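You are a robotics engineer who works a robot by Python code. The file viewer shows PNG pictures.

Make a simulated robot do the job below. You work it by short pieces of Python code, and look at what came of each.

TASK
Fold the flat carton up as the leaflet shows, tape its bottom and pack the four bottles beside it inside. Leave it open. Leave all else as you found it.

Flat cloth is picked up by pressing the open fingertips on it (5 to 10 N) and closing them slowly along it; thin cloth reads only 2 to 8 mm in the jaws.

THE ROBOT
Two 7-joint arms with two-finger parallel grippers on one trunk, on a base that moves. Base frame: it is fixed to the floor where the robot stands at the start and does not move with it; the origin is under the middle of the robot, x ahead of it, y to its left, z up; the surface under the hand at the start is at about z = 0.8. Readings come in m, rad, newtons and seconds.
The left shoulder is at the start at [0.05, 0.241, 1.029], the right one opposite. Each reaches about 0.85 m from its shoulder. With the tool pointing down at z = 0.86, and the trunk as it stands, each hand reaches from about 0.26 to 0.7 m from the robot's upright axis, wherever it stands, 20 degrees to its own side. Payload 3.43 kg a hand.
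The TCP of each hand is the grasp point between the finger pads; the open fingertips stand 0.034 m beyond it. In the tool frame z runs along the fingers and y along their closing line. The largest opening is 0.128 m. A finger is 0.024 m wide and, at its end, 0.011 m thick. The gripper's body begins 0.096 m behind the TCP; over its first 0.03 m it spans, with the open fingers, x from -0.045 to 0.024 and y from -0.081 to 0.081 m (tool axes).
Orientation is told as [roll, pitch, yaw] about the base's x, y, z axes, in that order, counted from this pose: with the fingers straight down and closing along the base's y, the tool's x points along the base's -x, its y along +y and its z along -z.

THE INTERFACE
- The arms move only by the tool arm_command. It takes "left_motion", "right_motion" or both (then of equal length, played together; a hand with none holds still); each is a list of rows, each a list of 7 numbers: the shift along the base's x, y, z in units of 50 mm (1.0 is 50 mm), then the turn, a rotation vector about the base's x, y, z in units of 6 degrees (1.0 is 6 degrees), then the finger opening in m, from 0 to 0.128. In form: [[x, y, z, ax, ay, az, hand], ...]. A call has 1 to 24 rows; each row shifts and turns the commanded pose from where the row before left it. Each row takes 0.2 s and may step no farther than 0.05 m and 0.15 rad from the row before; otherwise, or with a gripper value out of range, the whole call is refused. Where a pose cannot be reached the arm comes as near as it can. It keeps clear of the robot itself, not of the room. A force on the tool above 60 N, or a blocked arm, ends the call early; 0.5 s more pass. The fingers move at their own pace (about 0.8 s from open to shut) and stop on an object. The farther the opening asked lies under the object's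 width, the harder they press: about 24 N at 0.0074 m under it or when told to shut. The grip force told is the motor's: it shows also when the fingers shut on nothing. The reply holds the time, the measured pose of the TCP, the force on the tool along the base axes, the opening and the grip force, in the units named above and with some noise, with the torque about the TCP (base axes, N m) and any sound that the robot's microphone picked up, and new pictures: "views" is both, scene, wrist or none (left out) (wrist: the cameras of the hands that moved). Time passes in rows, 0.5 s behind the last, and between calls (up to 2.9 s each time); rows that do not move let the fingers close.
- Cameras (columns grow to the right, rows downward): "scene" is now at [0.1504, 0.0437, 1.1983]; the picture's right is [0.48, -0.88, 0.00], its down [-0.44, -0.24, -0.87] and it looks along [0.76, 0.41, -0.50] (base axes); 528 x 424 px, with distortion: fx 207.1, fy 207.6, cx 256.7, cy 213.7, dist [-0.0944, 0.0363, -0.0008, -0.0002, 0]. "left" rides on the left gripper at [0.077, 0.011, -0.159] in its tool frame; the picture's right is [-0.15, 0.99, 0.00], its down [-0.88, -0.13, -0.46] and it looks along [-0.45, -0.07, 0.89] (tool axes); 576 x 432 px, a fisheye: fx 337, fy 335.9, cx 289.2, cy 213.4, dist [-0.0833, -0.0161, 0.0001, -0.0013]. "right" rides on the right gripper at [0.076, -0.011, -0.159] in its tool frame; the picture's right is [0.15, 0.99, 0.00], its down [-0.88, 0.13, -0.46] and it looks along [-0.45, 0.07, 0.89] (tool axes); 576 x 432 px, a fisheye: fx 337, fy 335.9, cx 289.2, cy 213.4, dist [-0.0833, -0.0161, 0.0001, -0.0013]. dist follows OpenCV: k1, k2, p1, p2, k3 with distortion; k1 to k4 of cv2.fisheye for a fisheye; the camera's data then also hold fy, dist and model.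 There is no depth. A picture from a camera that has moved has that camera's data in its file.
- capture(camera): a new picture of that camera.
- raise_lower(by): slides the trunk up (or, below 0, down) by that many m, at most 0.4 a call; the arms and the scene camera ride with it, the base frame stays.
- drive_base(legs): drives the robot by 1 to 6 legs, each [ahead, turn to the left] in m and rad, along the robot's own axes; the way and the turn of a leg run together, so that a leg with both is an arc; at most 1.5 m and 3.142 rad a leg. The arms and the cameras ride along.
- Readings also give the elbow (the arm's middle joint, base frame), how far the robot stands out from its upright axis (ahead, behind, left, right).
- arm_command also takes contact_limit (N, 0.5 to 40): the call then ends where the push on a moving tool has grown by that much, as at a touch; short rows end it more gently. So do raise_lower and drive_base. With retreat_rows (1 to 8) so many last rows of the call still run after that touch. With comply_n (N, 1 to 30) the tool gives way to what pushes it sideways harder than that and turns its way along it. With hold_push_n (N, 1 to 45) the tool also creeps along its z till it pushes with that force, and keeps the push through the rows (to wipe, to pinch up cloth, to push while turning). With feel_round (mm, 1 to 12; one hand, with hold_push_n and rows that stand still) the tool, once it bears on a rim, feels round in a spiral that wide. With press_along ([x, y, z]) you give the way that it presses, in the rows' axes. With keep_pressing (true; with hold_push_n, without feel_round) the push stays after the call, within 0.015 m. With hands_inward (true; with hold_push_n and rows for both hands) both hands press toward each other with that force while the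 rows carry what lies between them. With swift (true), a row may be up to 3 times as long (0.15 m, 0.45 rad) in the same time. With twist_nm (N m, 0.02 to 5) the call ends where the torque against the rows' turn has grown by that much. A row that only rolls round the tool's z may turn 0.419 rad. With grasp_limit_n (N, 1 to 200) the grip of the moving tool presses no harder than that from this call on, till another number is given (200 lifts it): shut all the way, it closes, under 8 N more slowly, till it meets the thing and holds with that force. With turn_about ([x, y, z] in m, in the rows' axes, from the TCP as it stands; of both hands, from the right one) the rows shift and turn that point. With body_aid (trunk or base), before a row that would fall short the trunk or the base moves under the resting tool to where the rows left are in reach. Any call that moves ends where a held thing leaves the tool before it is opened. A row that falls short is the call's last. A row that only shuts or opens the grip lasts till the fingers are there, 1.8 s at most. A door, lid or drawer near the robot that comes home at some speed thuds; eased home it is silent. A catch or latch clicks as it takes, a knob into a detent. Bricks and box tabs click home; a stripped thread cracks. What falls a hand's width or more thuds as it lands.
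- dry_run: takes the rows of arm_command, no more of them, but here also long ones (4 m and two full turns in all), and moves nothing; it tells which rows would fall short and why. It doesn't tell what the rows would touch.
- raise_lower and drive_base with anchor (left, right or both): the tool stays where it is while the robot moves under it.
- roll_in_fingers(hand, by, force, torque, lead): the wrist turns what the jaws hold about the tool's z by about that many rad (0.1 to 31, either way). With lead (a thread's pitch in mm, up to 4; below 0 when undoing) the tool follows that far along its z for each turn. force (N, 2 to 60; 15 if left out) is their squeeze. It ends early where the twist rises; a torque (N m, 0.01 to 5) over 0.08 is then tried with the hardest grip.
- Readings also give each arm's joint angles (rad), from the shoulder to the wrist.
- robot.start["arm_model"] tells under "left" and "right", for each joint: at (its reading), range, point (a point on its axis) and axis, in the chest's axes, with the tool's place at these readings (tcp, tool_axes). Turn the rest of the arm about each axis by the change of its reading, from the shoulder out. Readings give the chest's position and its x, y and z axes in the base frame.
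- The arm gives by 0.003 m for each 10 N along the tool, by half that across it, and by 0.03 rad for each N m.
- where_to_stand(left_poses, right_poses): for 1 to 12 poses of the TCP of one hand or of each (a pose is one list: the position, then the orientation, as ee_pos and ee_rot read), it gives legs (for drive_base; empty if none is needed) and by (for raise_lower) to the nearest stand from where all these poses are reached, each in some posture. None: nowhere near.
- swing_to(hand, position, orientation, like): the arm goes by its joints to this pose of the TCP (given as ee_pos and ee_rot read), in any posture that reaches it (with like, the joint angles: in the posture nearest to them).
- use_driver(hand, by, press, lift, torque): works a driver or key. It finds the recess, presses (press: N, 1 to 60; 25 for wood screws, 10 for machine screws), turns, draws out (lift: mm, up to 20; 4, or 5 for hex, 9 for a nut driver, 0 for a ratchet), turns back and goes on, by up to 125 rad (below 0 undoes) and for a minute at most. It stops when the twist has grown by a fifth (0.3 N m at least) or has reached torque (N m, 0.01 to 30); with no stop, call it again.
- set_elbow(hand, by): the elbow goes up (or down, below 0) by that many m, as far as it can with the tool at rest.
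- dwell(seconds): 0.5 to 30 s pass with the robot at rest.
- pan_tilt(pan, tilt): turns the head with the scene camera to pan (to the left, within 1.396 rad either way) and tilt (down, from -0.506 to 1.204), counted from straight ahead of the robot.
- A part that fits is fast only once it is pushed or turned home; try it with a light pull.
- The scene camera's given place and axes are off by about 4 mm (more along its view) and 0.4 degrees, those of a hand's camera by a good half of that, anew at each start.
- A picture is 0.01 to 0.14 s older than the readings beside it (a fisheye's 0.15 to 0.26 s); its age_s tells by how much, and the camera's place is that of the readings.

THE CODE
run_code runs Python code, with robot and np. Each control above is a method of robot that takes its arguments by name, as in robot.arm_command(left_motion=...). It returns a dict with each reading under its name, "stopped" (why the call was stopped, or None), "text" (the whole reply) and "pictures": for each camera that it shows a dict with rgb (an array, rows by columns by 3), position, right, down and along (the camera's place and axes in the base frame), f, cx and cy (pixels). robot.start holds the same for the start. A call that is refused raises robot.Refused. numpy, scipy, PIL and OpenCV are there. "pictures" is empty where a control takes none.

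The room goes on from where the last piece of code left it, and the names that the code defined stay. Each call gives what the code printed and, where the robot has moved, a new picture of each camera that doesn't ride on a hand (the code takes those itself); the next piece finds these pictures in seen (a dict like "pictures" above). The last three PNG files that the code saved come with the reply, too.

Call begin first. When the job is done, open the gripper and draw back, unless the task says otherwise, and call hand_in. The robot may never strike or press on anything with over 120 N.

Request:
begin()

```text
The code runs in /workdir/runs/start0.
time: 0.0
left_ee_pos: [0.3672, 0.2434, 1.076]
left_ee_rot: [-0.002, 0.002, 0.004]
left_wrist_force: [-0.6, -0.3, -0.5]
left_wrist_torque: [-0.01, -0.01, 0.0]
left_grip_width: 0.128
left_gripper_force: 0.1
left_joint angles: [2.3, 0.853, -1.571, 1.733, 2.175, -2.011, 1.021]
left_elbow: [0.2128, 0.4616, 1.174]
right_ee_pos: [0.4348, -0.0639, 1.0541]
right_ee_rot: [0.001, 0.001, 0.0]
right_wrist_force: [-0.4, 0.7, 0.1]
right_wrist_torque: [-0.01, 0.02, 0.02]
right_grip_width: 0.1278
right_gripper_force: 0.1
right_joint angles: [1.986, 0.284, -1.299, 1.368, -1.223, 2.011, -1.923]
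right_elbow: [0.3259, -0.3092, 1.1578]
trunk travel left (down, up): [-0.2, 0.201]
robot x, y, heading: [0.0008, 0.0003, 0.001]
stands out: [0.481, 0.28, 0.524, 0.378]
chest position: [0.0007, -0.0003, 1.0293]
chest axes: [[1.0, 0.0, 0.0], [0.0, 1.0, 0.0], [0.0, 0.0, 1.0]]
head pan, tilt: [0.497, 0.525]
at 0 s; pictures: scene
```

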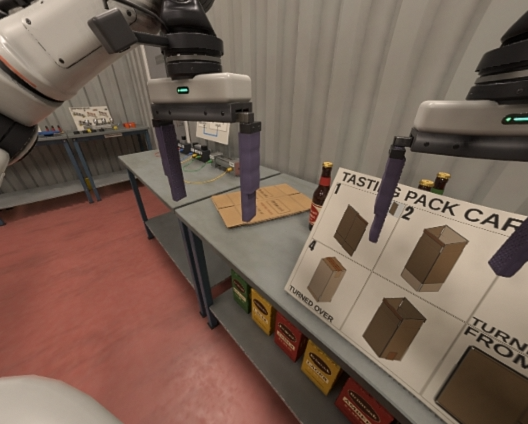

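```python
from PIL import Image
import json
print(robot.start.keys())
print(robot.start['arm_model'])
def save(p,name,scale=1):
    im=Image.fromarray(p['rgb'])
    if scale!=1: im=im.resize((int(im.width*scale),int(im.height*scale)),Image.LANCZOS)
    im.save(name)
r=robot.capture(camera='left'); save(r['pictures']['left'],'l.png',1.5)
print({k:v for k,v in r['pictures']['left'].items() if k!='rgb'})
r=robot.capture(camera='right'); save(r['pictures']['right'],'r.png',1.5)
r=robot.pan_tilt(pan=0,tilt=0.5); save(r['pictures']['scene'],'s.png',2)
print(r['text'])
```

```text
dict_keys(['stopped', 'text', 'time', 'left_ee_pos', 'left_ee_rot', 'left_wrist_force', 'left_wrist_torque', 'left_grip_width', 'left_gripper_force', 'left_joint angles', 'left_elbow', 'right_ee_pos', 'right_ee_rot', 'right_wrist_force', 'right_wrist_torque', 'right_grip_width', 'right_gripper_force', 'right_joint angles', 'right_elbow', 'trunk travel left (down, up)', 'robot x, y, heading', 'stands out', 'chest position', 'chest axes', 'head pan, tilt', 'pictures', 'arm_model'])
{'left': {'at': [2.29965, 0.85416, -1.57062, 1.73311, 2.17433, -2.0101, 1.02049], 'range': [[-1.15192, 2.96706], [-0.40143, 2.56563], [-2.56563, 2.56563], [0.03491, 2.51327], [-2.86234, 2.86234], [-2.00713, 2.00713], [-3.00197, 3.00197]], 'point': [[0.05, 0.1768, 0.0], [0.05, 0.2412, 0.0], [0.0956, 0.3113, 0.0407], [0.2131, 0.4618, 0.1457], [0.2703, 0.4006, 0.1967], [0.3674, 0.2435, 0.2834], [0.3673, 0.2435, 0.2284]], 'axis': [[0.0, -1.0, 0.0], [-0.666, 0.0, 0.7459], [-0.4899, -0.7541, -0.4374], [0.6661, -0.0001, -0.7458], [-0.4758, 0.77, -0.4251], [-0.851, -0.5252, 0.0011], [0.001, 0.0004, 1.0]], 'slides': [False, False, False, False, False, False, False], 'tcp': [0.3671, 0.2434, 0.0474], 'tool_axes': [[-1.0, -0.0026, 0.001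], [-0.0026, 1.0, -0.0004], [-0.001, -0.0004, -1.0]]}, 'right': {'at': [1.98549, 0.28466, -1.29887, 1.36834, -1.22435, 2.00992, -1.92423], 'range': [[-1.15192, 2.96706], [-0.40143, 2.56563], [-2.56563, 2.56563], [0.03491, 2.51327], [-2.86234, 2.86234], [-2.00713, 2.00713], [-3.00197, 3.00197]], 'point': [[0.05, -0.1767, 0.0], [0.05, -0.2411, 0.0], [0.1317, -0.2673, 0.036], [0.3251, -0.3097, 0.127], [0.3718, -0.2374, 0.1739], [0.4357, -0.0642, 0.2607], [0.4357, -0.0642, 0.2057]], 'axis': [[0.0, -1.0, 0.0], [0.4029, 0.0, -0.9152], [0.8784, -0.2808, 0.3867], [-0.4571, -0.2577, 0.8512], [0.3132, 0.8491, 0.4253], [-0.9382, 0.3461, 0.0], [0.0001, 0.0001, -1.0]], 'slides': [False, False, False, False, False, False, False], 'tcp': [0.4357, -0.0642, 0.0247], 'tool_axes': [[-1.0, 0.0, -0.0001], [0.0, 1.0, 0.0001], [0.0001, 0.0001, -1.0]]}}
{'position': array([0.2907, 0.2549, 1.2347]), 'right': array([ 0.1441,  0.9895, -0.0023]), 'down': array([ 0.8819, -0.1274,  0.4539]), 'along': array([ 0.4488, -0.0674, -0.8911]), 'f': 337.0, 'cx': 289.2, 'cy': 213.4, 'fy': 335.9, 'dist': array([-0.0833, -0.0161,  0.0001, -0.0013]), 'model': 'fisheye', 'age_s': 0.224}
time: 1.3
left_ee_pos: [0.3672, 0.2435, 1.076]
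left_ee_rot: [-0.002, 0.002, 0.004]
left_wrist_force: [0.0, -0.2, -0.2]
left_wrist_torque: [0.0, 0.01, 0.02]
left_grip_width: 0.128
left_gripper_force: 0.0
left_joint angles: [2.3, 0.853, -1.571, 1.733, 2.175, -2.011, 1.021]
left_elbow: [0.2128, 0.4616, 1.174]
right_ee_pos: [0.4348, -0.0639, 1.0542]
right_ee_rot: [0.001, 0.001, 0.0]
right_wrist_force: [-0.1, -0.4, 0.0]
right_wrist_torque: [-0.03, 0.02, 0.0]
right_grip_width: 0.1278
right_gripper_force: 0.1
right_joint angles: [1.986, 0.284, -1.299, 1.368, -1.223, 2.011, -1.923]
right_elbow: [0.3259, -0.3092, 1.1578]
trunk travel left (down, up): [-0.2, 0.201]
robot x, y, heading: [0.0008, 0.0003, 0.001]
stands out: [0.481, 0.28, 0.524, 0.378]
chest position: [0.0007, -0.0003, 1.0294]
chest axes: [[1.0, 0.0, 0.0], [0.0, 1.0, 0.0], [0.0, 0.0, 1.0]]
head pan, tilt: [0.002, 0.499]
at 1 s; pictures: scene, l.png, r.png, s.png
```

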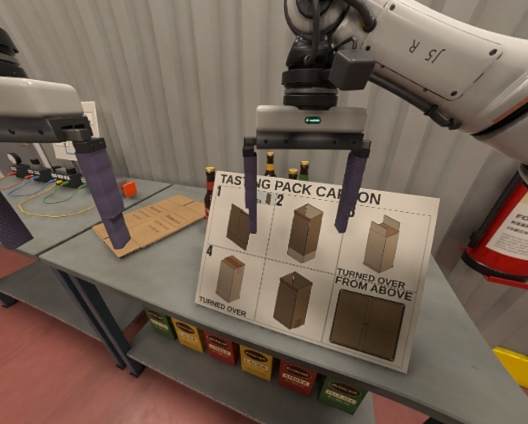

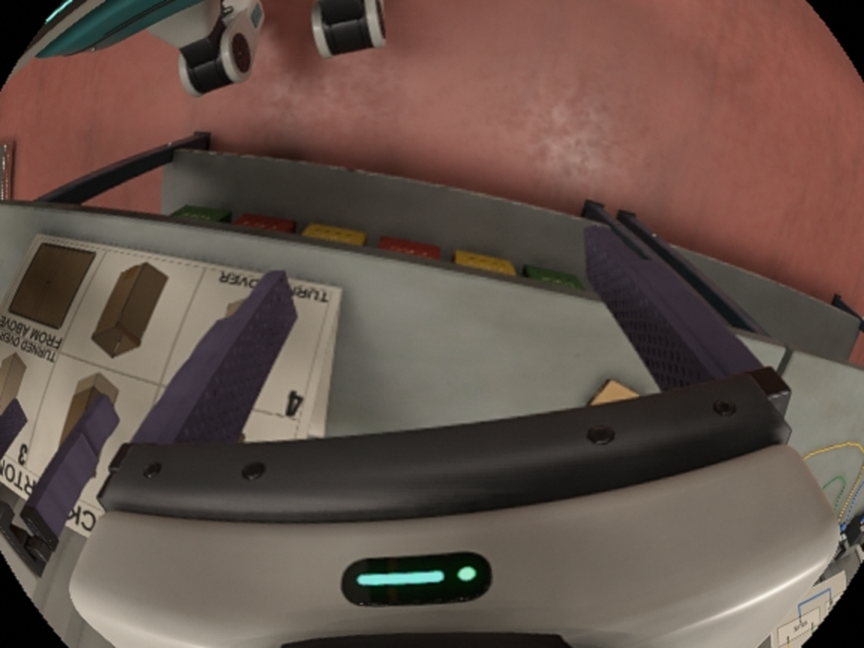

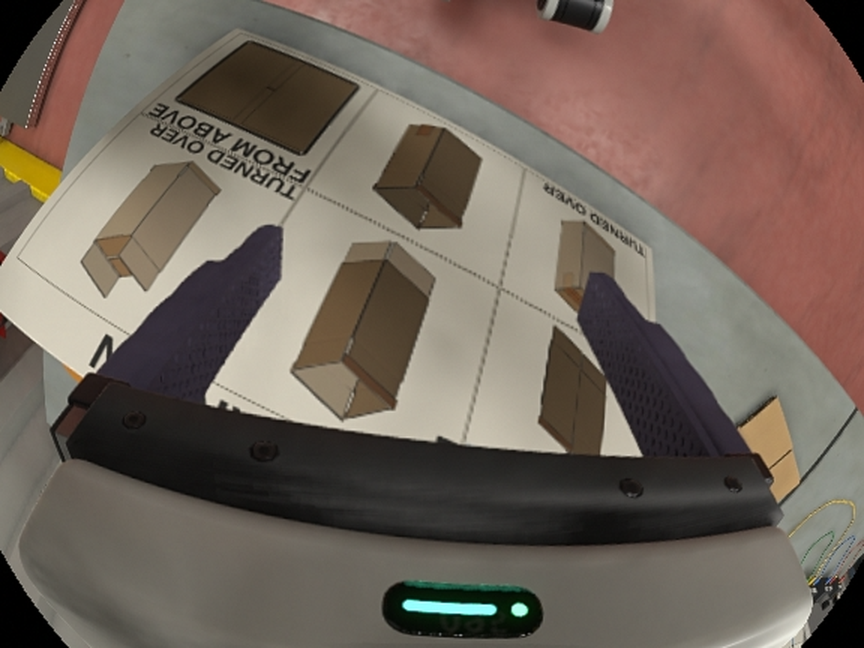

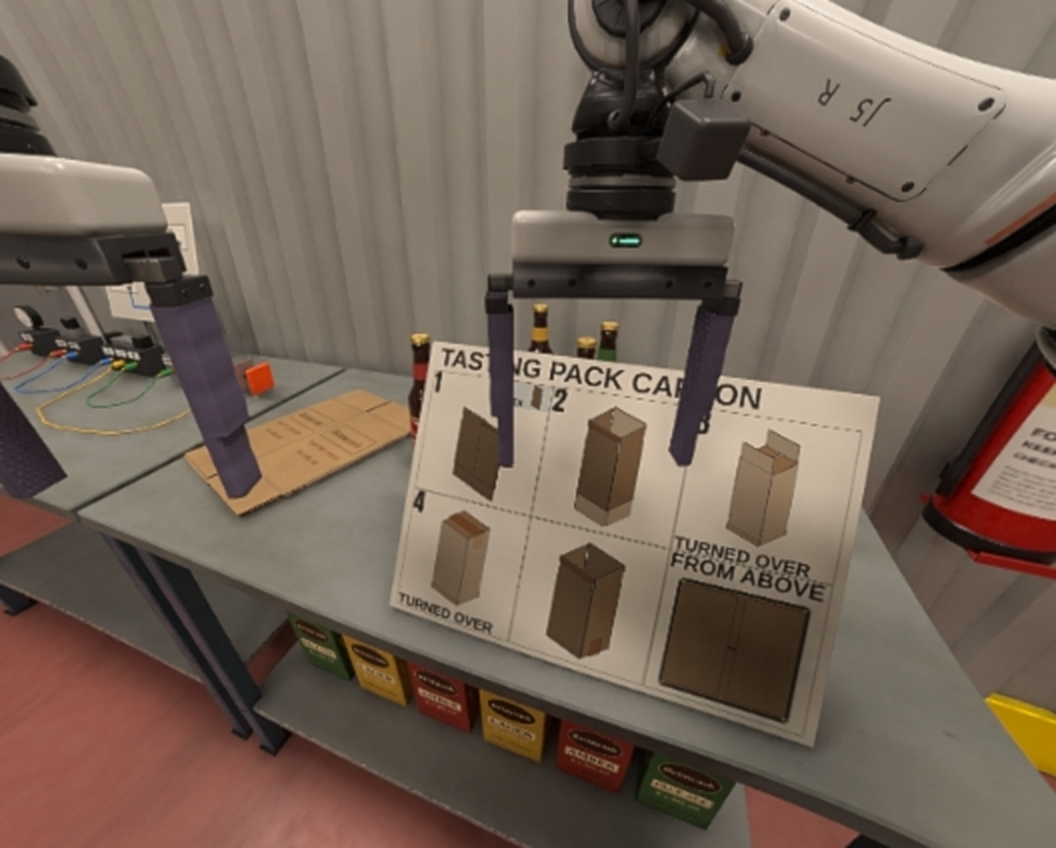

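```python
import cv2, time
from scipy.spatial.transform import Rotation as Ro, Slerp
np.set_printoptions(precision=4,suppress=True,linewidth=150)
R0=np.diag([-1.,1,-1])
def rpy2R(r): return Ro.from_euler('xyz',r).as_matrix()@R0
def R2rpy(R): return Ro.from_matrix(R@R0.T).as_euler('xyz')
S={}
def upd(r):
    for k,v in r.items():
        if k not in('pictures','text'): S[k]=v
    return r
def state():
    return upd(robot.dwell(seconds=0.5))
def pos(h): return np.array(S[h+'_ee_pos'])
def rot(h): return rpy2R(S[h+'_ee_rot'])
def brief(r=None):
    for h in('left','right'):
        print(h,'p',pos(h),'rpy',np.array(S[h+'_ee_rot']),'F',S[h+'_wrist_force'],'T',S[h+'_wrist_torque'],'w',S[h+'_grip_width'],'gf',S[h+'_gripper_force'])
    if r is not None and r.get('stopped'): print('STOPPED',r['stopped'])
def pix2ray(p,uv):
    uv=np.array(uv,float).reshape(-1,1,2)
    K=np.array([[p['f'],0,p['cx']],[0,p.get('fy',p['f']),p['cy']],[0,0,1]])
    if p.get('model')=='fisheye':
        n=cv2.fisheye.undistortPoints(uv,K,np.array(p['dist'],float))
    else:
        n=cv2.undistortPointsIter(uv,K,np.array(p['dist'],float),None,None,(cv2.TERM_CRITERIA_COUNT|cv2.TERM_CRITERIA_EPS,100,1e-9))
    n=n.reshape(-1,2)
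    d=n[:,:1]*p['right']+n[:,1:]*p['down']+p['along']
    return d/np.linalg.norm(d,axis=1,keepdims=True)
def pix2z(p,uv,z):
    d=pix2ray(p,uv); o=np.array(p['position'])
    t=(z-o[2])/d[:,2]
    return o+d*t[:,None]
def proj(p,X):
    X=np.array(X,float).reshape(-1,3)-p['position']
    c=np.stack([X@p['right'],X@p['down'],X@p['along']],1)
    K=np.array([[p['f'],0,p['cx']],[0,p.get('fy',p['f']),p['cy']],[0,0,1]])
    if p.get('model')=='fisheye':
        r=np.hypot(c[:,0],c[:,1]); th=np.arctan2(r,c[:,2]); k=p['dist']
        td=th*(1+k[0]*th**2+k[1]*th**4+k[2]*th**6+k[3]*th**8)
        s=td/np.maximum(r,1e-9)
        return np.stack([K[0,0]*s*c[:,0]+K[0,2],K[1,1]*s*c[:,1]+K[1,2]],1)
    uv,_=cv2.projectPoints(c.reshape(-1,1,3),np.zeros(3),np.zeros(3),K,np.array(p['dist'],float))
    return uv.reshape(-1,2)
def tri(obs):
    A=np.zeros((3,3));b=np.zeros(3);L=[]
    for p,uv in obs:
        d=pix2ray(p,uv)[0];o=np.array(p['position']);M=np.eye(3)-np.outer(d,d);A+=M;b+=M@o;L.append((M,o))
    X=np.linalg.solve(A,b)
    return X,[round(float(np.linalg.norm(M@(X-o))),4) for M,o in L]
def crop(p,name,x0,y0,x1,y1,scale=4,grid=True):
    im=cv2.resize(p['rgb'][y0:y1,x0:x1],None,fx=scale,fy=scale,interpolation=cv2.INTER_CUBIC).copy()
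    if grid:
        st=20 if (x1-x0)<330 else 50
        for x in range((x0//st+1)*st,x1,st):
            X=int((x-x0+.5)*scale); cv2.line(im,(X,0),(X,8),(255,255,0),1); cv2.putText(im,str(x),(X-12,20),0,0.4,(255,255,0),1)
        for y in range((y0//st+1)*st,y1,st):
            Y=int((y-y0+.5)*scale); cv2.line(im,(0,Y),(8,Y),(255,255,0),1); cv2.putText(im,str(y),(10,Y+4),0,0.4,(255,255,0),1)
    Image.fromarray(im).save(name)
def cap(c,name=None,scale=2):
    r=robot.capture(camera=c); upd(r); p=r['pictures'][c]
    if name: save(p,name,scale)
    return p
r=upd(robot.raise_lower(by=0.19)); brief(r)
r=upd(robot.pan_tilt(pan=0.3,tilt=0.65)); p1=r['pictures']['scene']; save(p1,'s.png',2)
print({k:v for k,v in p1.items() if k!='rgb'})
pr=cap('right','r.png',2)
```

```text
left p [0.3681 0.2432 1.265 ] rpy [-0.002  0.002  0.004] F [0.5, -0.6, 0.4] T [0.0, 0.01, -0.01] w 0.128 gf 0.1
right p [ 0.435  -0.0647  1.2427] rpy [0.001 0.001 0.   ] F [-0.1, 0.0, 0.3] T [0.0, -0.03, 0.03] w 0.1278 gf 0.1
{'position': array([0.1539, 0.026 , 1.3766]), 'right': array([ 0.2961, -0.9552,  0.    ]), 'down': array([-0.5772, -0.179 , -0.7967]), 'along': array([ 0.761 ,  0.2359, -0.6043]), 'f': 207.1, 'cx': 256.7, 'cy': 213.7, 'fy': 207.6, 'dist': array([-0.0944,  0.0363, -0.0008, -0.0002,  0.    ]), 'model': 'radial', 'age_s': 0.037}
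at 5 s; pictures: scene, s.png, r.png
```

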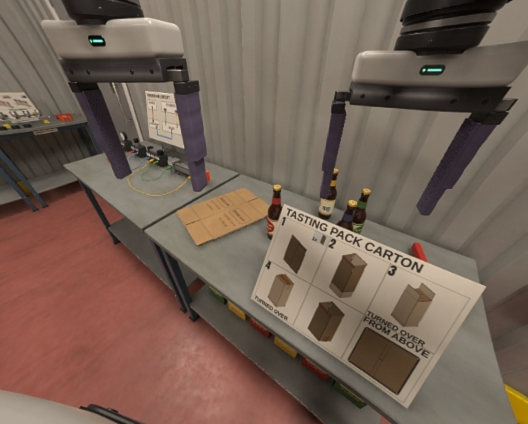

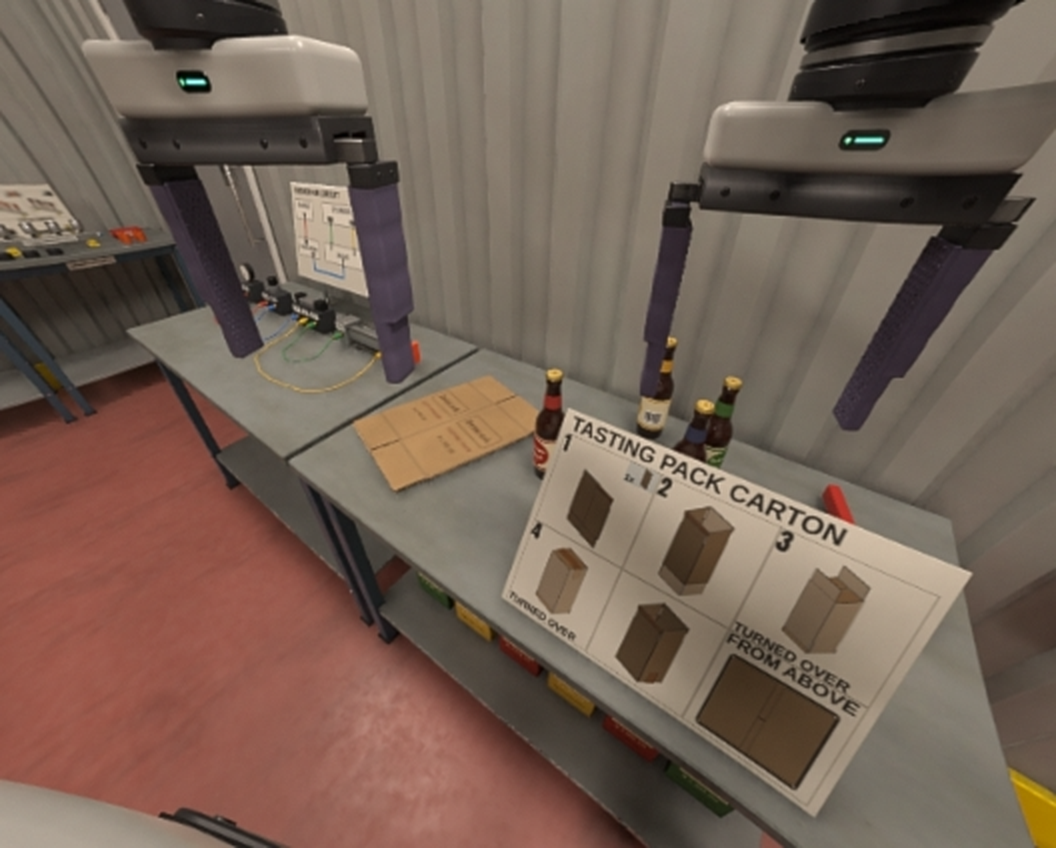

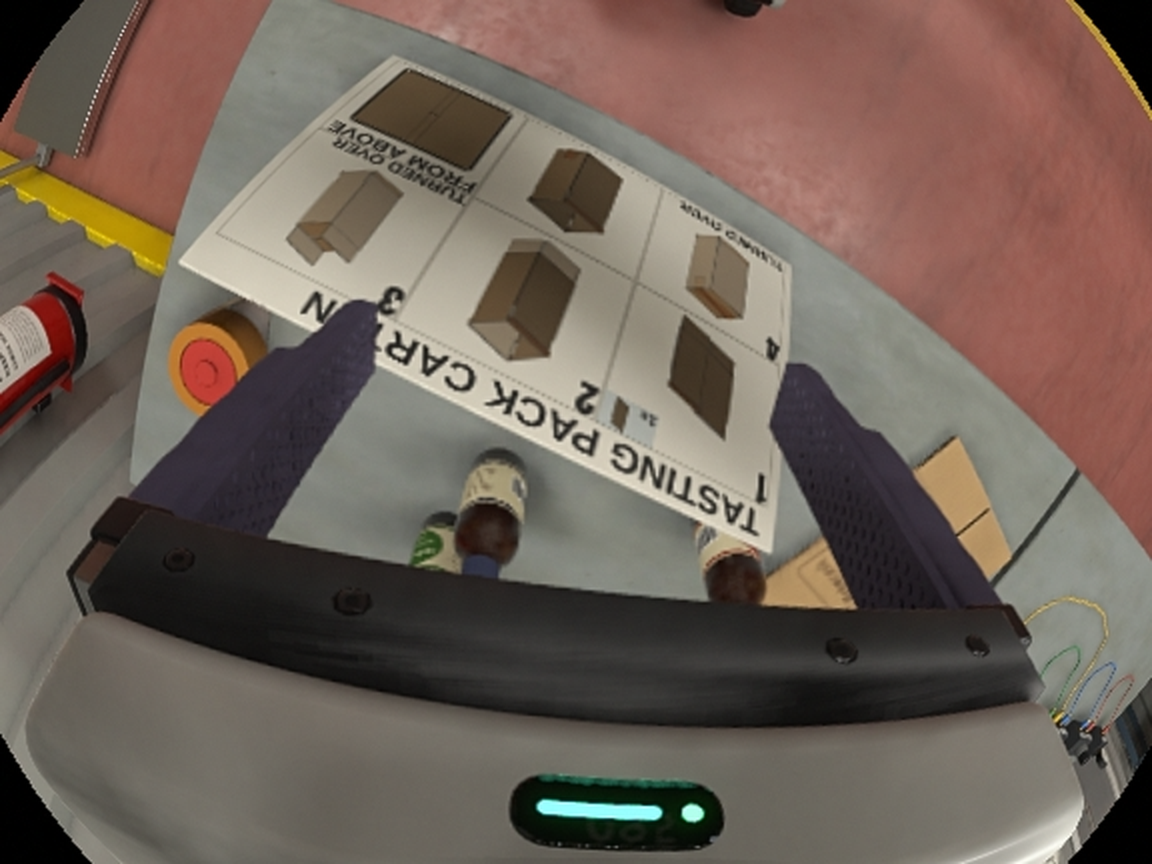

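```python
pts={'FL':(288,460),'BL':(478,349),'BR':(950,519),'front2':(760,826),'right2':(1030,846),'c1':(354,424),'c2':(396,491),'c3':(490,376),'leafBL':(502,597),'leafBR':(815,815)}
for k,v in pts.items(): print(k,pix2z(p1,np.array(v)/2-0.25,0.8)[0])
p0=robot.start['pictures']['scene']
crop(p0,'a.png',280,160,528,424,4)
crop(p1,'b.png',240,190,500,420,4)
```

```text
FL [0.6281 0.6793 0.8   ]
BL [1.2314 0.4761 0.8   ]
BR [ 0.8516 -0.6142  0.8   ]
front2 [ 0.2992 -0.1985  0.8   ]
right2 [ 0.3775 -0.4399  0.8   ]
c1 [0.7824 0.6166 0.8   ]
c2 [0.6199 0.4092 0.8   ]
c3 [1.0866 0.3843 0.8   ]
leafBL [0.4708 0.1431 0.8   ]
leafBR [ 0.326  -0.2554  0.8   ]
at 5 s; pictures: a.png, b.png
```

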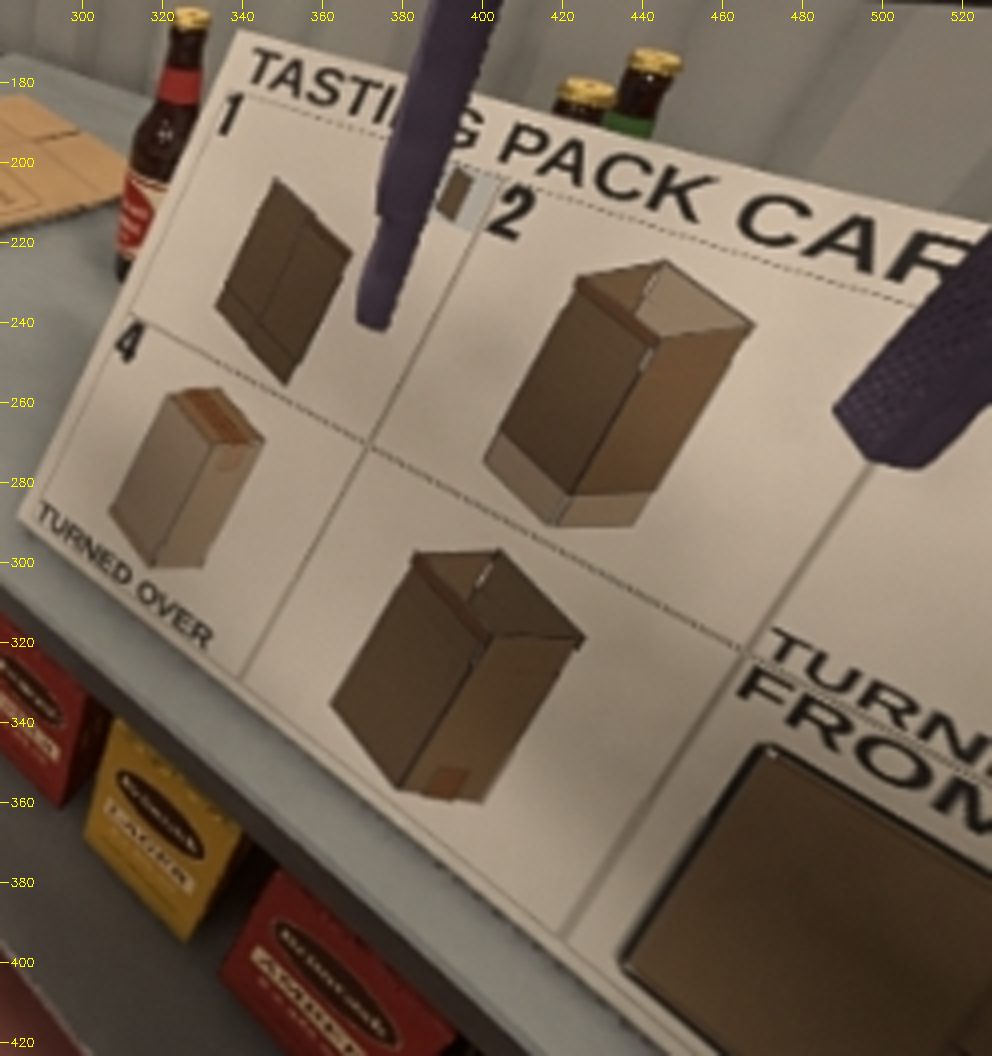

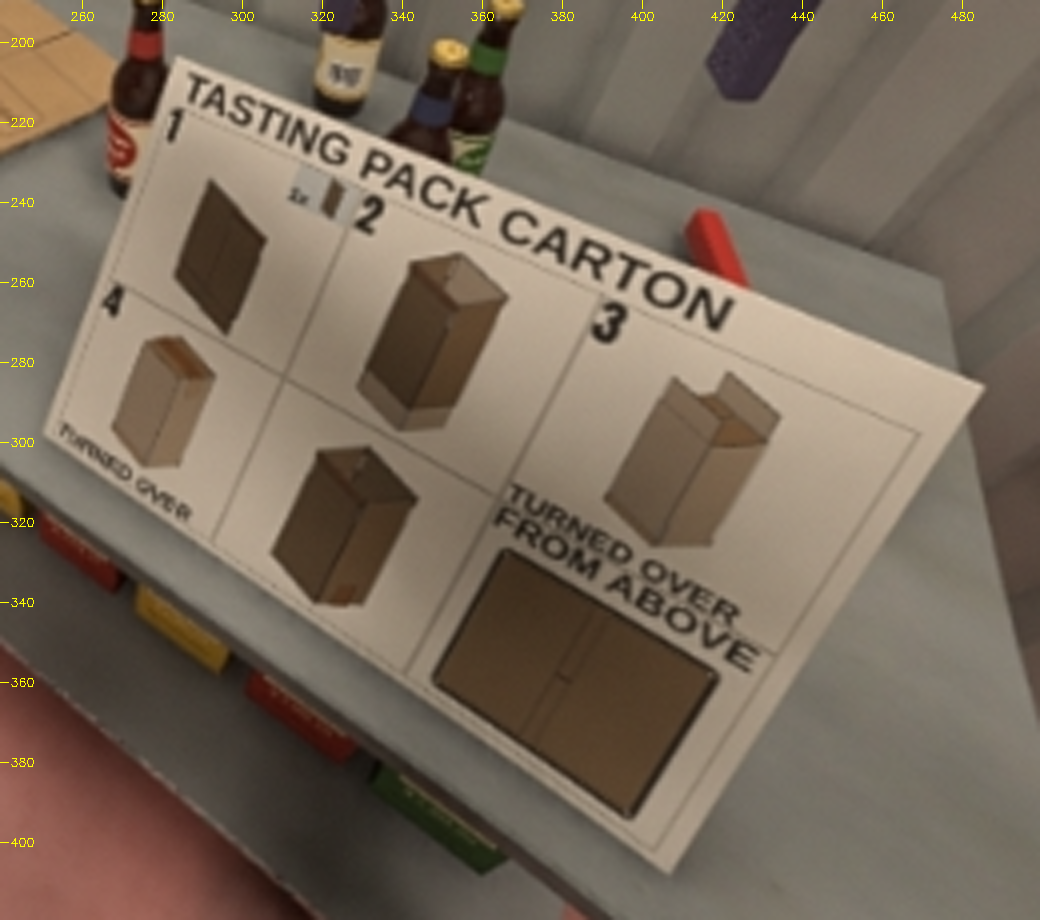

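```python
TH=np.radians(-20.3)
RB=Ro.from_euler('z',TH).as_matrix()
def W(p): return np.array(p,float)@RB.T     # bench -> base
def B(p): return np.array(p,float)@RB       # base -> bench
def bpos(h): return B(pos(h))
def brot(h): return RB.T@rot(h)
def Rzy(z,y):
    z=np.array(z,float);z/=np.linalg.norm(z);y=np.array(y,float);y-=z*(y@z);y/=np.linalg.norm(y)
    return np.stack([np.cross(y,z),y,z],1)
def Rzx(z,x):
    z=np.array(z,float);z/=np.linalg.norm(z);x=np.array(x,float);x-=z*(x@z);x/=np.linalg.norm(x)
    return np.stack([x,np.cross(z,x),z],1)
def Rax(ax,deg):
    ax=np.array(ax,float); return Ro.from_rotvec(ax/np.linalg.norm(ax)*np.radians(deg)).as_matrix()
G={'left':0.128,'right':0.128}
def mkrows(p0,Ra,p1,Rb,n,g):
    d=W(np.array(p1)-np.array(p0))/n/0.05
    rv=W(Ro.from_matrix(Rb@Ra.T).as_rotvec())/n/np.radians(6)
    return [list(map(float,d))+list(map(float,rv))+[float(g)] for _ in range(n)]
def nrows(p0,Ra,p1,Rb,step,astep):
    return max(1,int(np.ceil(max(np.linalg.norm(np.array(p1)-p0)/step,Ro.from_matrix(Rb@Ra.T).magnitude()/astep)-1e-6)))
def bb(r=None,hs=('left','right')):
    for h in hs:
        R=brot(h)
        print(h,'p',bpos(h),'z',R[:,2].round(3),'y',R[:,1].round(3),'F',B(S[h+'_wrist_force']).round(1),'T',B(S[h+'_wrist_torque']).round(2),'w',S[h+'_grip_width'],'gf',S[h+'_gripper_force'])
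    if r is not None:
        if r.get('stopped'): print('STOPPED',r['stopped'])
        for l in r['text'].split('\n'):
            k=l.split(':')[0]
            if k not in KN and not l.startswith('at '): print('  >',l)
KN=set(robot.start.keys())
def move(h,p=None,R=None,g=None,step=0.03,astep=0.1,dry=False,quiet=False,**kw):
    p0=bpos(h);Ra=brot(h)
    p=p0 if p is None else np.array(p,float); R=Ra if R is None else R
    if g is not None and not dry: G[h]=g
    n=nrows(p0,Ra,p,R,step,astep)
    if dry:
        r=robot.dry_run(**{h+'_motion':mkrows(p0,Ra,p,R,min(n,24),G[h])}); print(r['text']); return r
    rows=mkrows(p0,Ra,p,R,n,G[h])
    while rows:
        r=upd(robot.arm_command(**{h+'_motion':rows[:24]},**kw)); rows=rows[24:]
        if r['stopped']: break
    if not quiet:
        bb(r,(h,))
    e=np.linalg.norm(bpos(h)-p); a=Ro.from_matrix(R@brot(h).T).magnitude()
    if (e>0.004 or a>0.03) and not r['stopped']: print('   !! err',round(e,4),round(a,3))
    return r
def swing(h,p,R,**kw):
    r=upd(robot.swing_to(hand=h,position=[float(x) for x in W(p)],orientation=[float(x) for x in R2rpy(RB@R)],**kw)); bb(r,(h,)); return r
def base():
    x,y,t=S['robot x, y, heading']; b=B([x,y,0]); return np.array([b[0],b[1],t-TH])
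def bz(p,uv,z): return B(pix2z(p,uv,z))
def btri(obs):
    X,e=tri(obs); return B(X),e
def bproj(p,X): return proj(p,W(X))
r=upd(robot.drive_base(legs=[[0,float(TH)]])); bb(r); print(base(), S['stands out'])
r=upd(robot.pan_tilt(pan=0.2,tilt=0.8)); p2=r['pictures']['scene']; save(p2,'s.png',2)
pr2=cap('right','r.png',2)
```

```text
left p [0.3685 0.2417 1.2654] z [-0.003  0.001 -1.   ] y [0.002 1.    0.001] F [ 0.2 -0.5 -0.8] T [-0.06 -0.01 -0.02] w 0.128 gf 0.1
right p [ 0.4359 -0.066   1.2427] z [ 0.     0.001 -1.   ] y [0.006 1.    0.001] F [-0.   0.1 -0.2] T [-0.04 -0.01 -0.01] w 0.1278 gf 0.1
[ 0.0001 -0.0043 -0.0017] [0.481, 0.28, 0.525, 0.377]
at 8 s; pictures: scene, s.png, r.png
```

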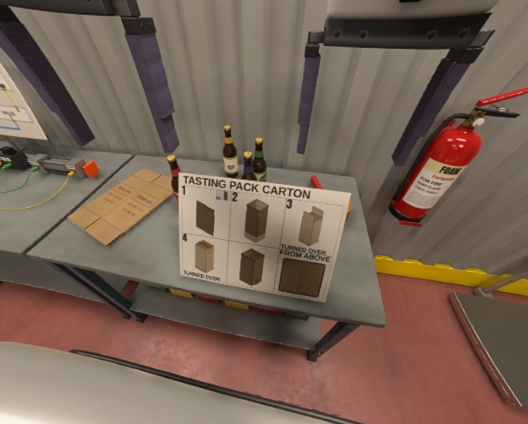

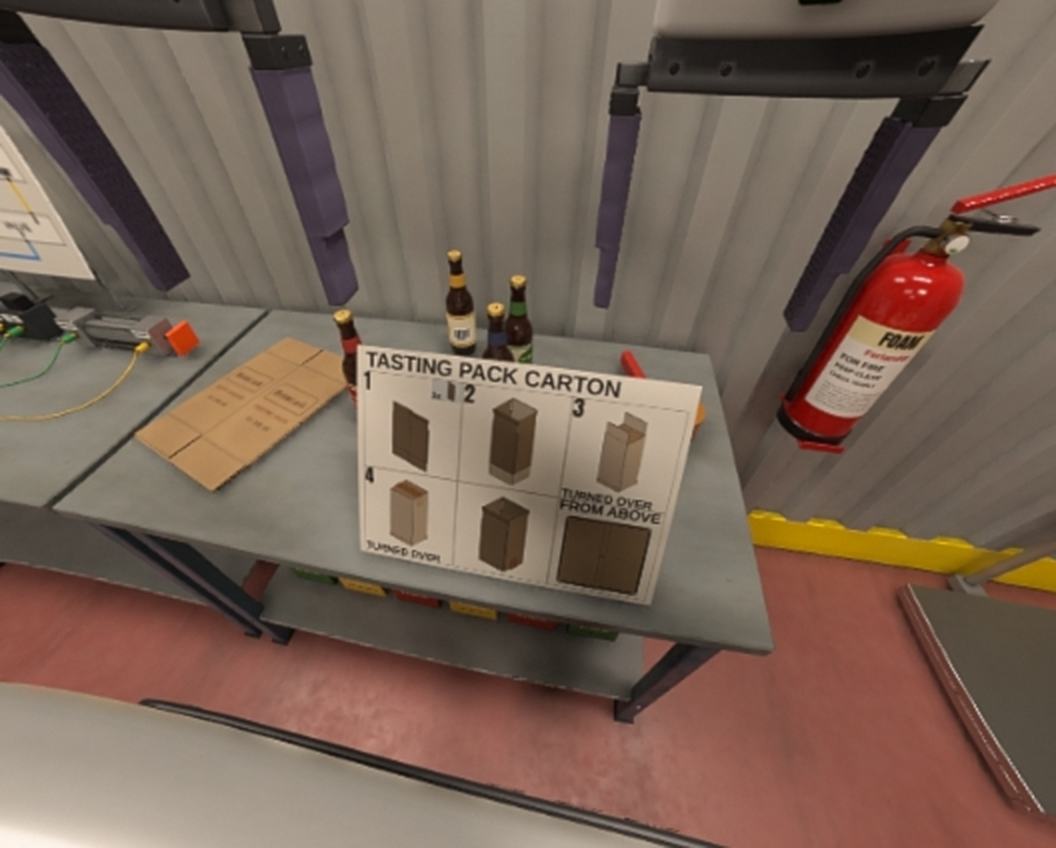

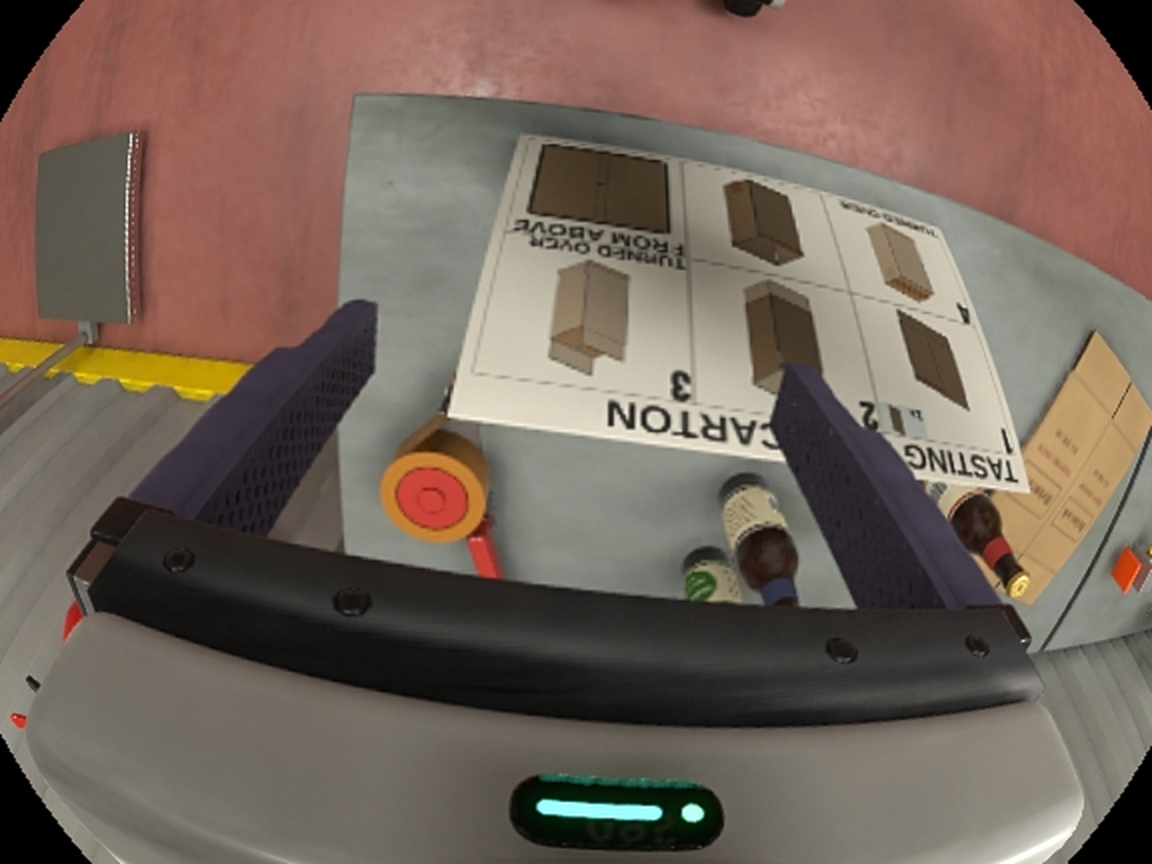

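```python
def h2(x,y): return (x/2-0.25,y/2-0.25)
print('TL',btri([(p1,h2(568,408)),(p2,h2(358,346)),(pr2,h2(1029,491)),(pr,h2(770,552))]))
print('TR',btri([(p1,h2(971,574)),(p2,h2(702,386)),(pr2,h2(448,415)),(pr,h2(180,264))]))
print('BL',btri([(p1,h2(502,597)),(p2,h2(360,551)),(pr2,h2(937,229)),(pr,h2(790,264))]))
print('BR',btri([(p1,h2(815,815)),(p2,h2(650,604)),(pr2,h2(521,135)),(pr,h2(394,57))]))
print('red',btri([(p1,h2(554,374)),(p2,h2(342,316)),(pr2,h2(1018,584))]))
print('tabFR',btri([(p2,h2(773,651)),(pr2,h2(355,94))]))
```

```text
TL (array([0.5343, 0.2921, 1.067 ]), [0.0032, 0.0007, 0.0018, 0.0013])
TR (array([ 0.5292, -0.1227,  1.0715]), [0.0028, 0.0022, 0.0045, 0.0011])
BL (array([0.3846, 0.2901, 0.8133]), [0.0024, 0.001, 0.0028, 0.0017])
BR (array([ 0.3821, -0.1198,  0.8244]), [0.0024, 0.0012, 0.0042, 0.0024])
red (array([0.6597, 0.3937, 1.0253]), [0.0031, 0.0009, 0.0039])
tabFR (array([ 0.351 , -0.2771,  0.8186]), [0.0028, 0.0028])
at 8 s; pictures: none, as the robot has not moved
```

```python
RD=Rzy([0,0,-1],[0,1,0])
move('right',[0.66,-0.14,1.22],Rax([0,1,0],-10)@RD)
pr3=cap('right','r.png',2)
move('right',[0.72,-0.17,1.1],Rax([0,1,0],-5)@RD)
pr4=cap('right','r2.png',2)
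```

```text
right p [ 0.6394 -0.1352  1.2237] z [ 0.158  0.    -0.987] y [-0.  1. -0.] F [-0.3 -0.5 -0.6] T [-0.04 -0.01 -0.03] w 0.1278 gf 0.0
  > right hand out of reach, approached as far as the arm can: row 8 (row 8: joint 4 at its end (1 is at the shoulder); short by 0.021 m and 0.017 rad)
  > right joints allow a turn about the tool's z of: [5.934, -0.175]
   !! err 0.0215 0.016
right p [ 0.644  -0.1374  1.2152] z [ 0.158  0.    -0.987] y [-0.  1. -0.] F [ 0.3 -0.4  0.2] T [-0.03 -0.03  0.  ] w 0.1278 gf 0.1
  > right hand out of reach, approached as far as the arm can: row 1 (row 1: the arm is stretched; short by 0.017 m and 0.017 rad)
  > right joints allow a turn about the tool's z of: [5.934, -0.175]
   !! err 0.1418 0.072
at 11 s; pictures: scene, r.png, r2.png
```

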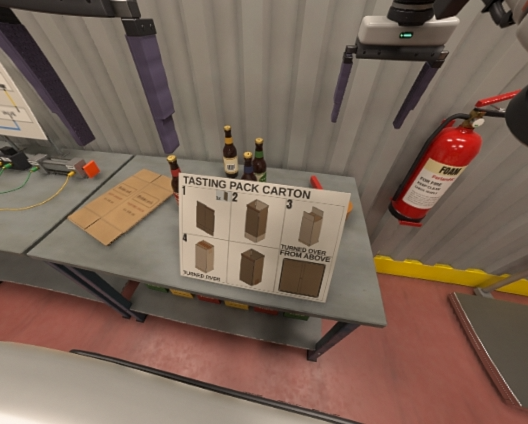

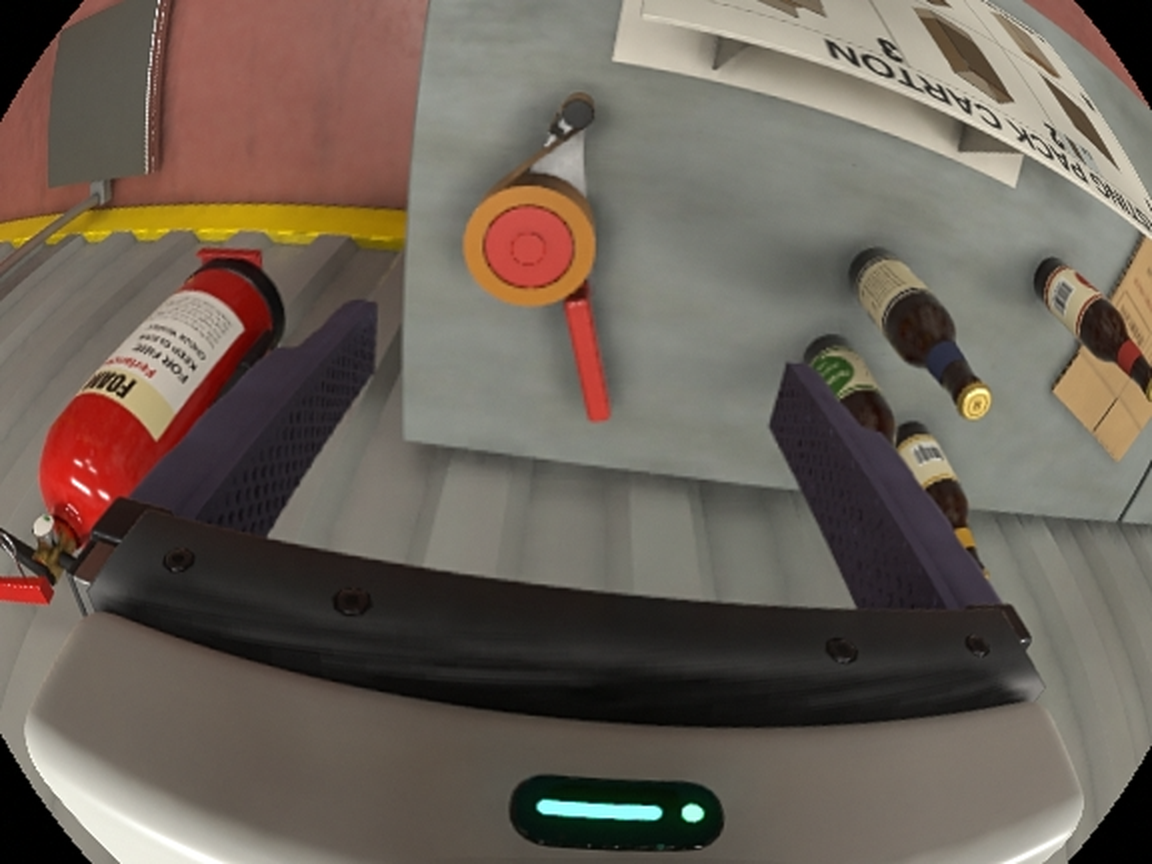

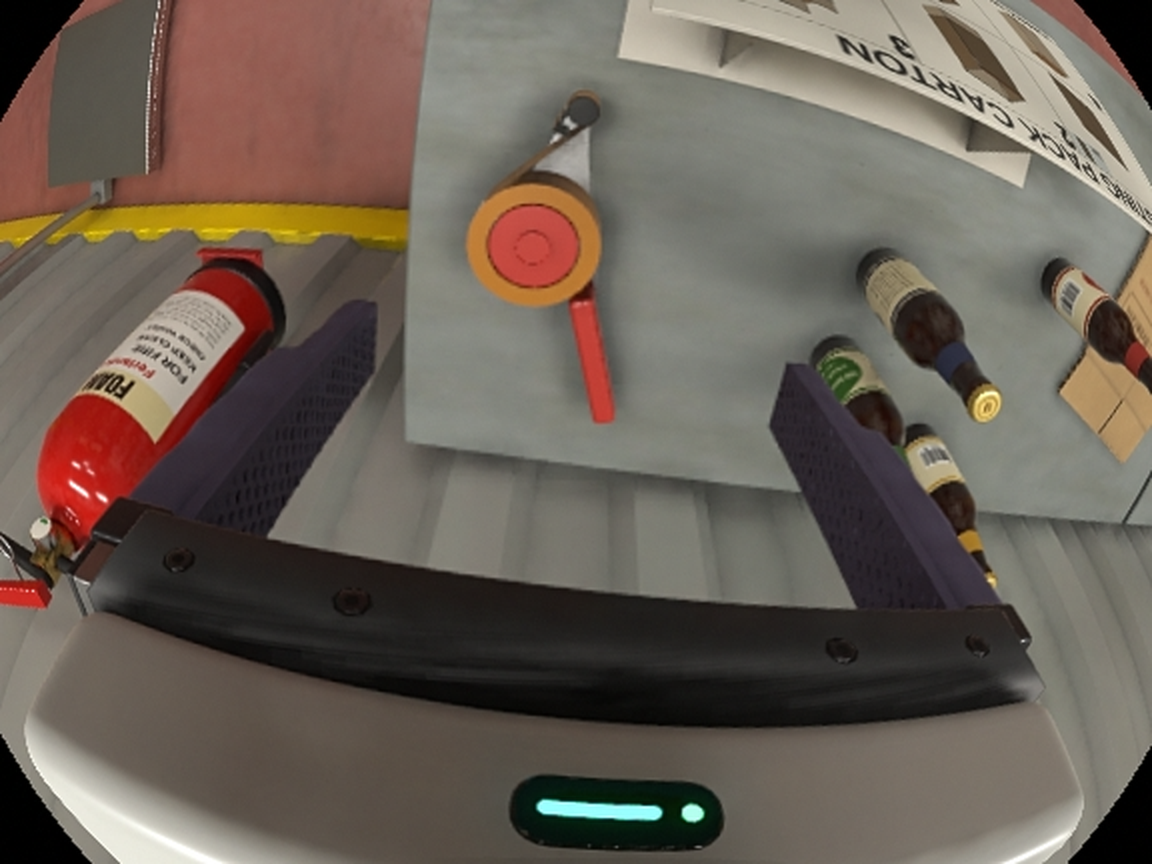

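```python
move('right',[0.68,-0.22,1.16],Rax([0,1,0],-25)@RD)
pr5=cap('right')
move('right',[0.72,-0.24,1.03],Rax([0,0,1],10)@Rax([0,1,0],-22)@RD)
pr6=cap('right','r2.png',2)
save(pr5,'r.png',2)
print(B(S['right_elbow']),S['right_joint angles'])
```

```text
right p [ 0.6782 -0.2179  1.162 ] z [ 0.425 -0.002 -0.905] y [0.004 1.    0.   ] F [-0.3 -0.1  0.2] T [-0.01  0.03  0.01] w 0.1278 gf 0.0
  > right joints allow a turn about the tool's z of: [5.585, -0.349]
right p [ 0.7211 -0.2429  1.0267] z [ 0.366  0.07  -0.928] y [-0.177  0.984  0.005] F [ 0.1 -0.1  0. ] T [-0.06 -0.04 -0.02] w 0.1278 gf 0.0
  > right joints allow a turn about the tool's z of: [5.934, 0.0]
   !! err 0.0045 0.006
[ 0.3463 -0.3294  1.2434] [1.669, 0.358, -1.719, 0.686, -1.475, 1.192, -2.995]
at 14 s; pictures: scene, r2.png, r.png
```

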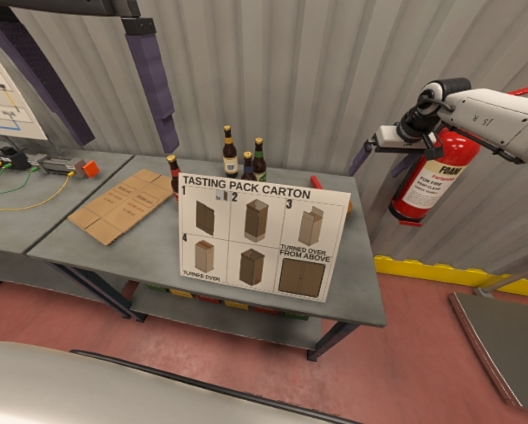

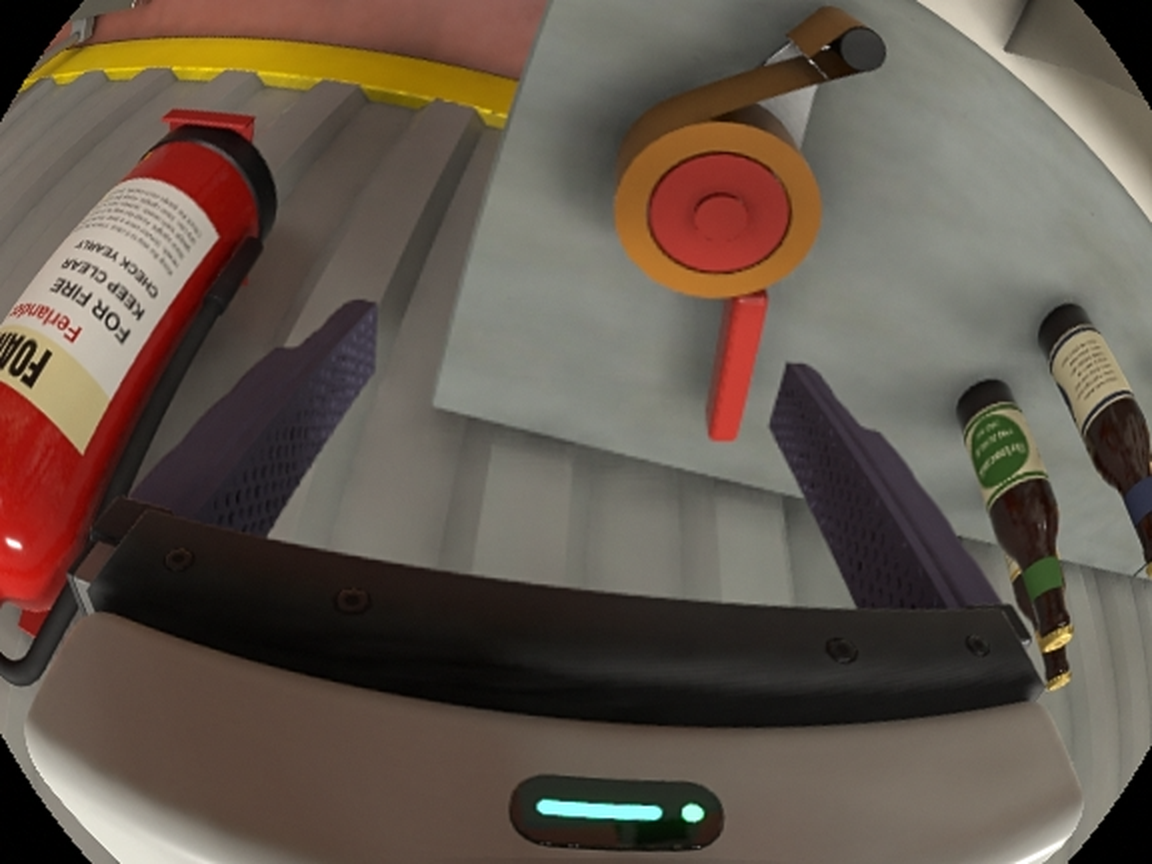

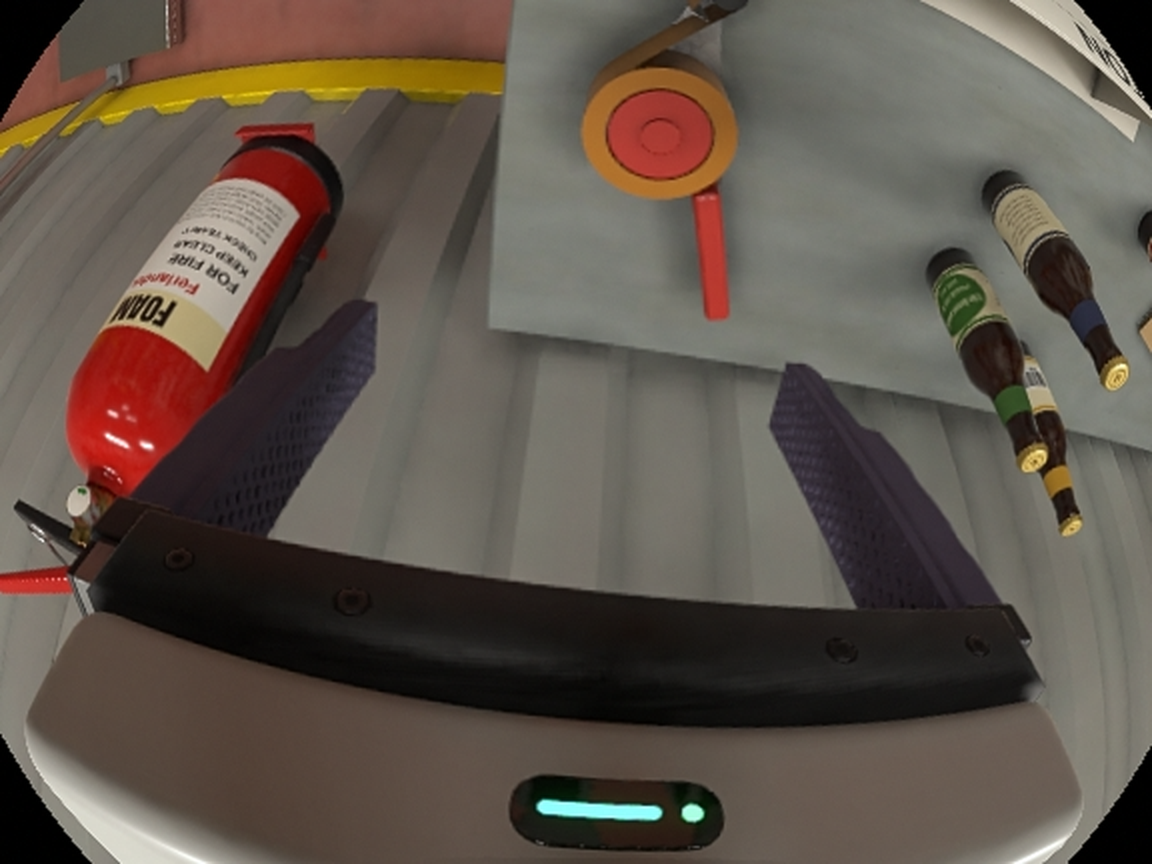

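```python
move('right',[0.67,-0.25,0.95],Rax([0,0,1],0)@Rax([1,0,0],10)@RD)
pr7=cap('right','r2.png',2)
print(B(S['right_elbow']),S['right_joint angles'])
```

```text
right p [ 0.7006 -0.2428  0.9986] z [ 0.24   0.095 -0.966] y [-0.12   0.99   0.068] F [ 0.8 -0.2  0.3] T [ 0.    0.05 -0.01] w 0.1278 gf 0.2
  > right hand out of reach, approached as far as the arm can: row 2 (row 2: joint 7 at its end (1 is at the shoulder); short by 0.003 m and 0.017 rad)
  > right joints allow a turn about the tool's z of: [5.934, 0.0]
   !! err 0.0579 0.287
[ 0.3488 -0.3224  1.2204] [1.571, 0.323, -1.524, 0.583, -1.578, 1.335, -3.005]
at 15 s; pictures: scene, r2.png
```

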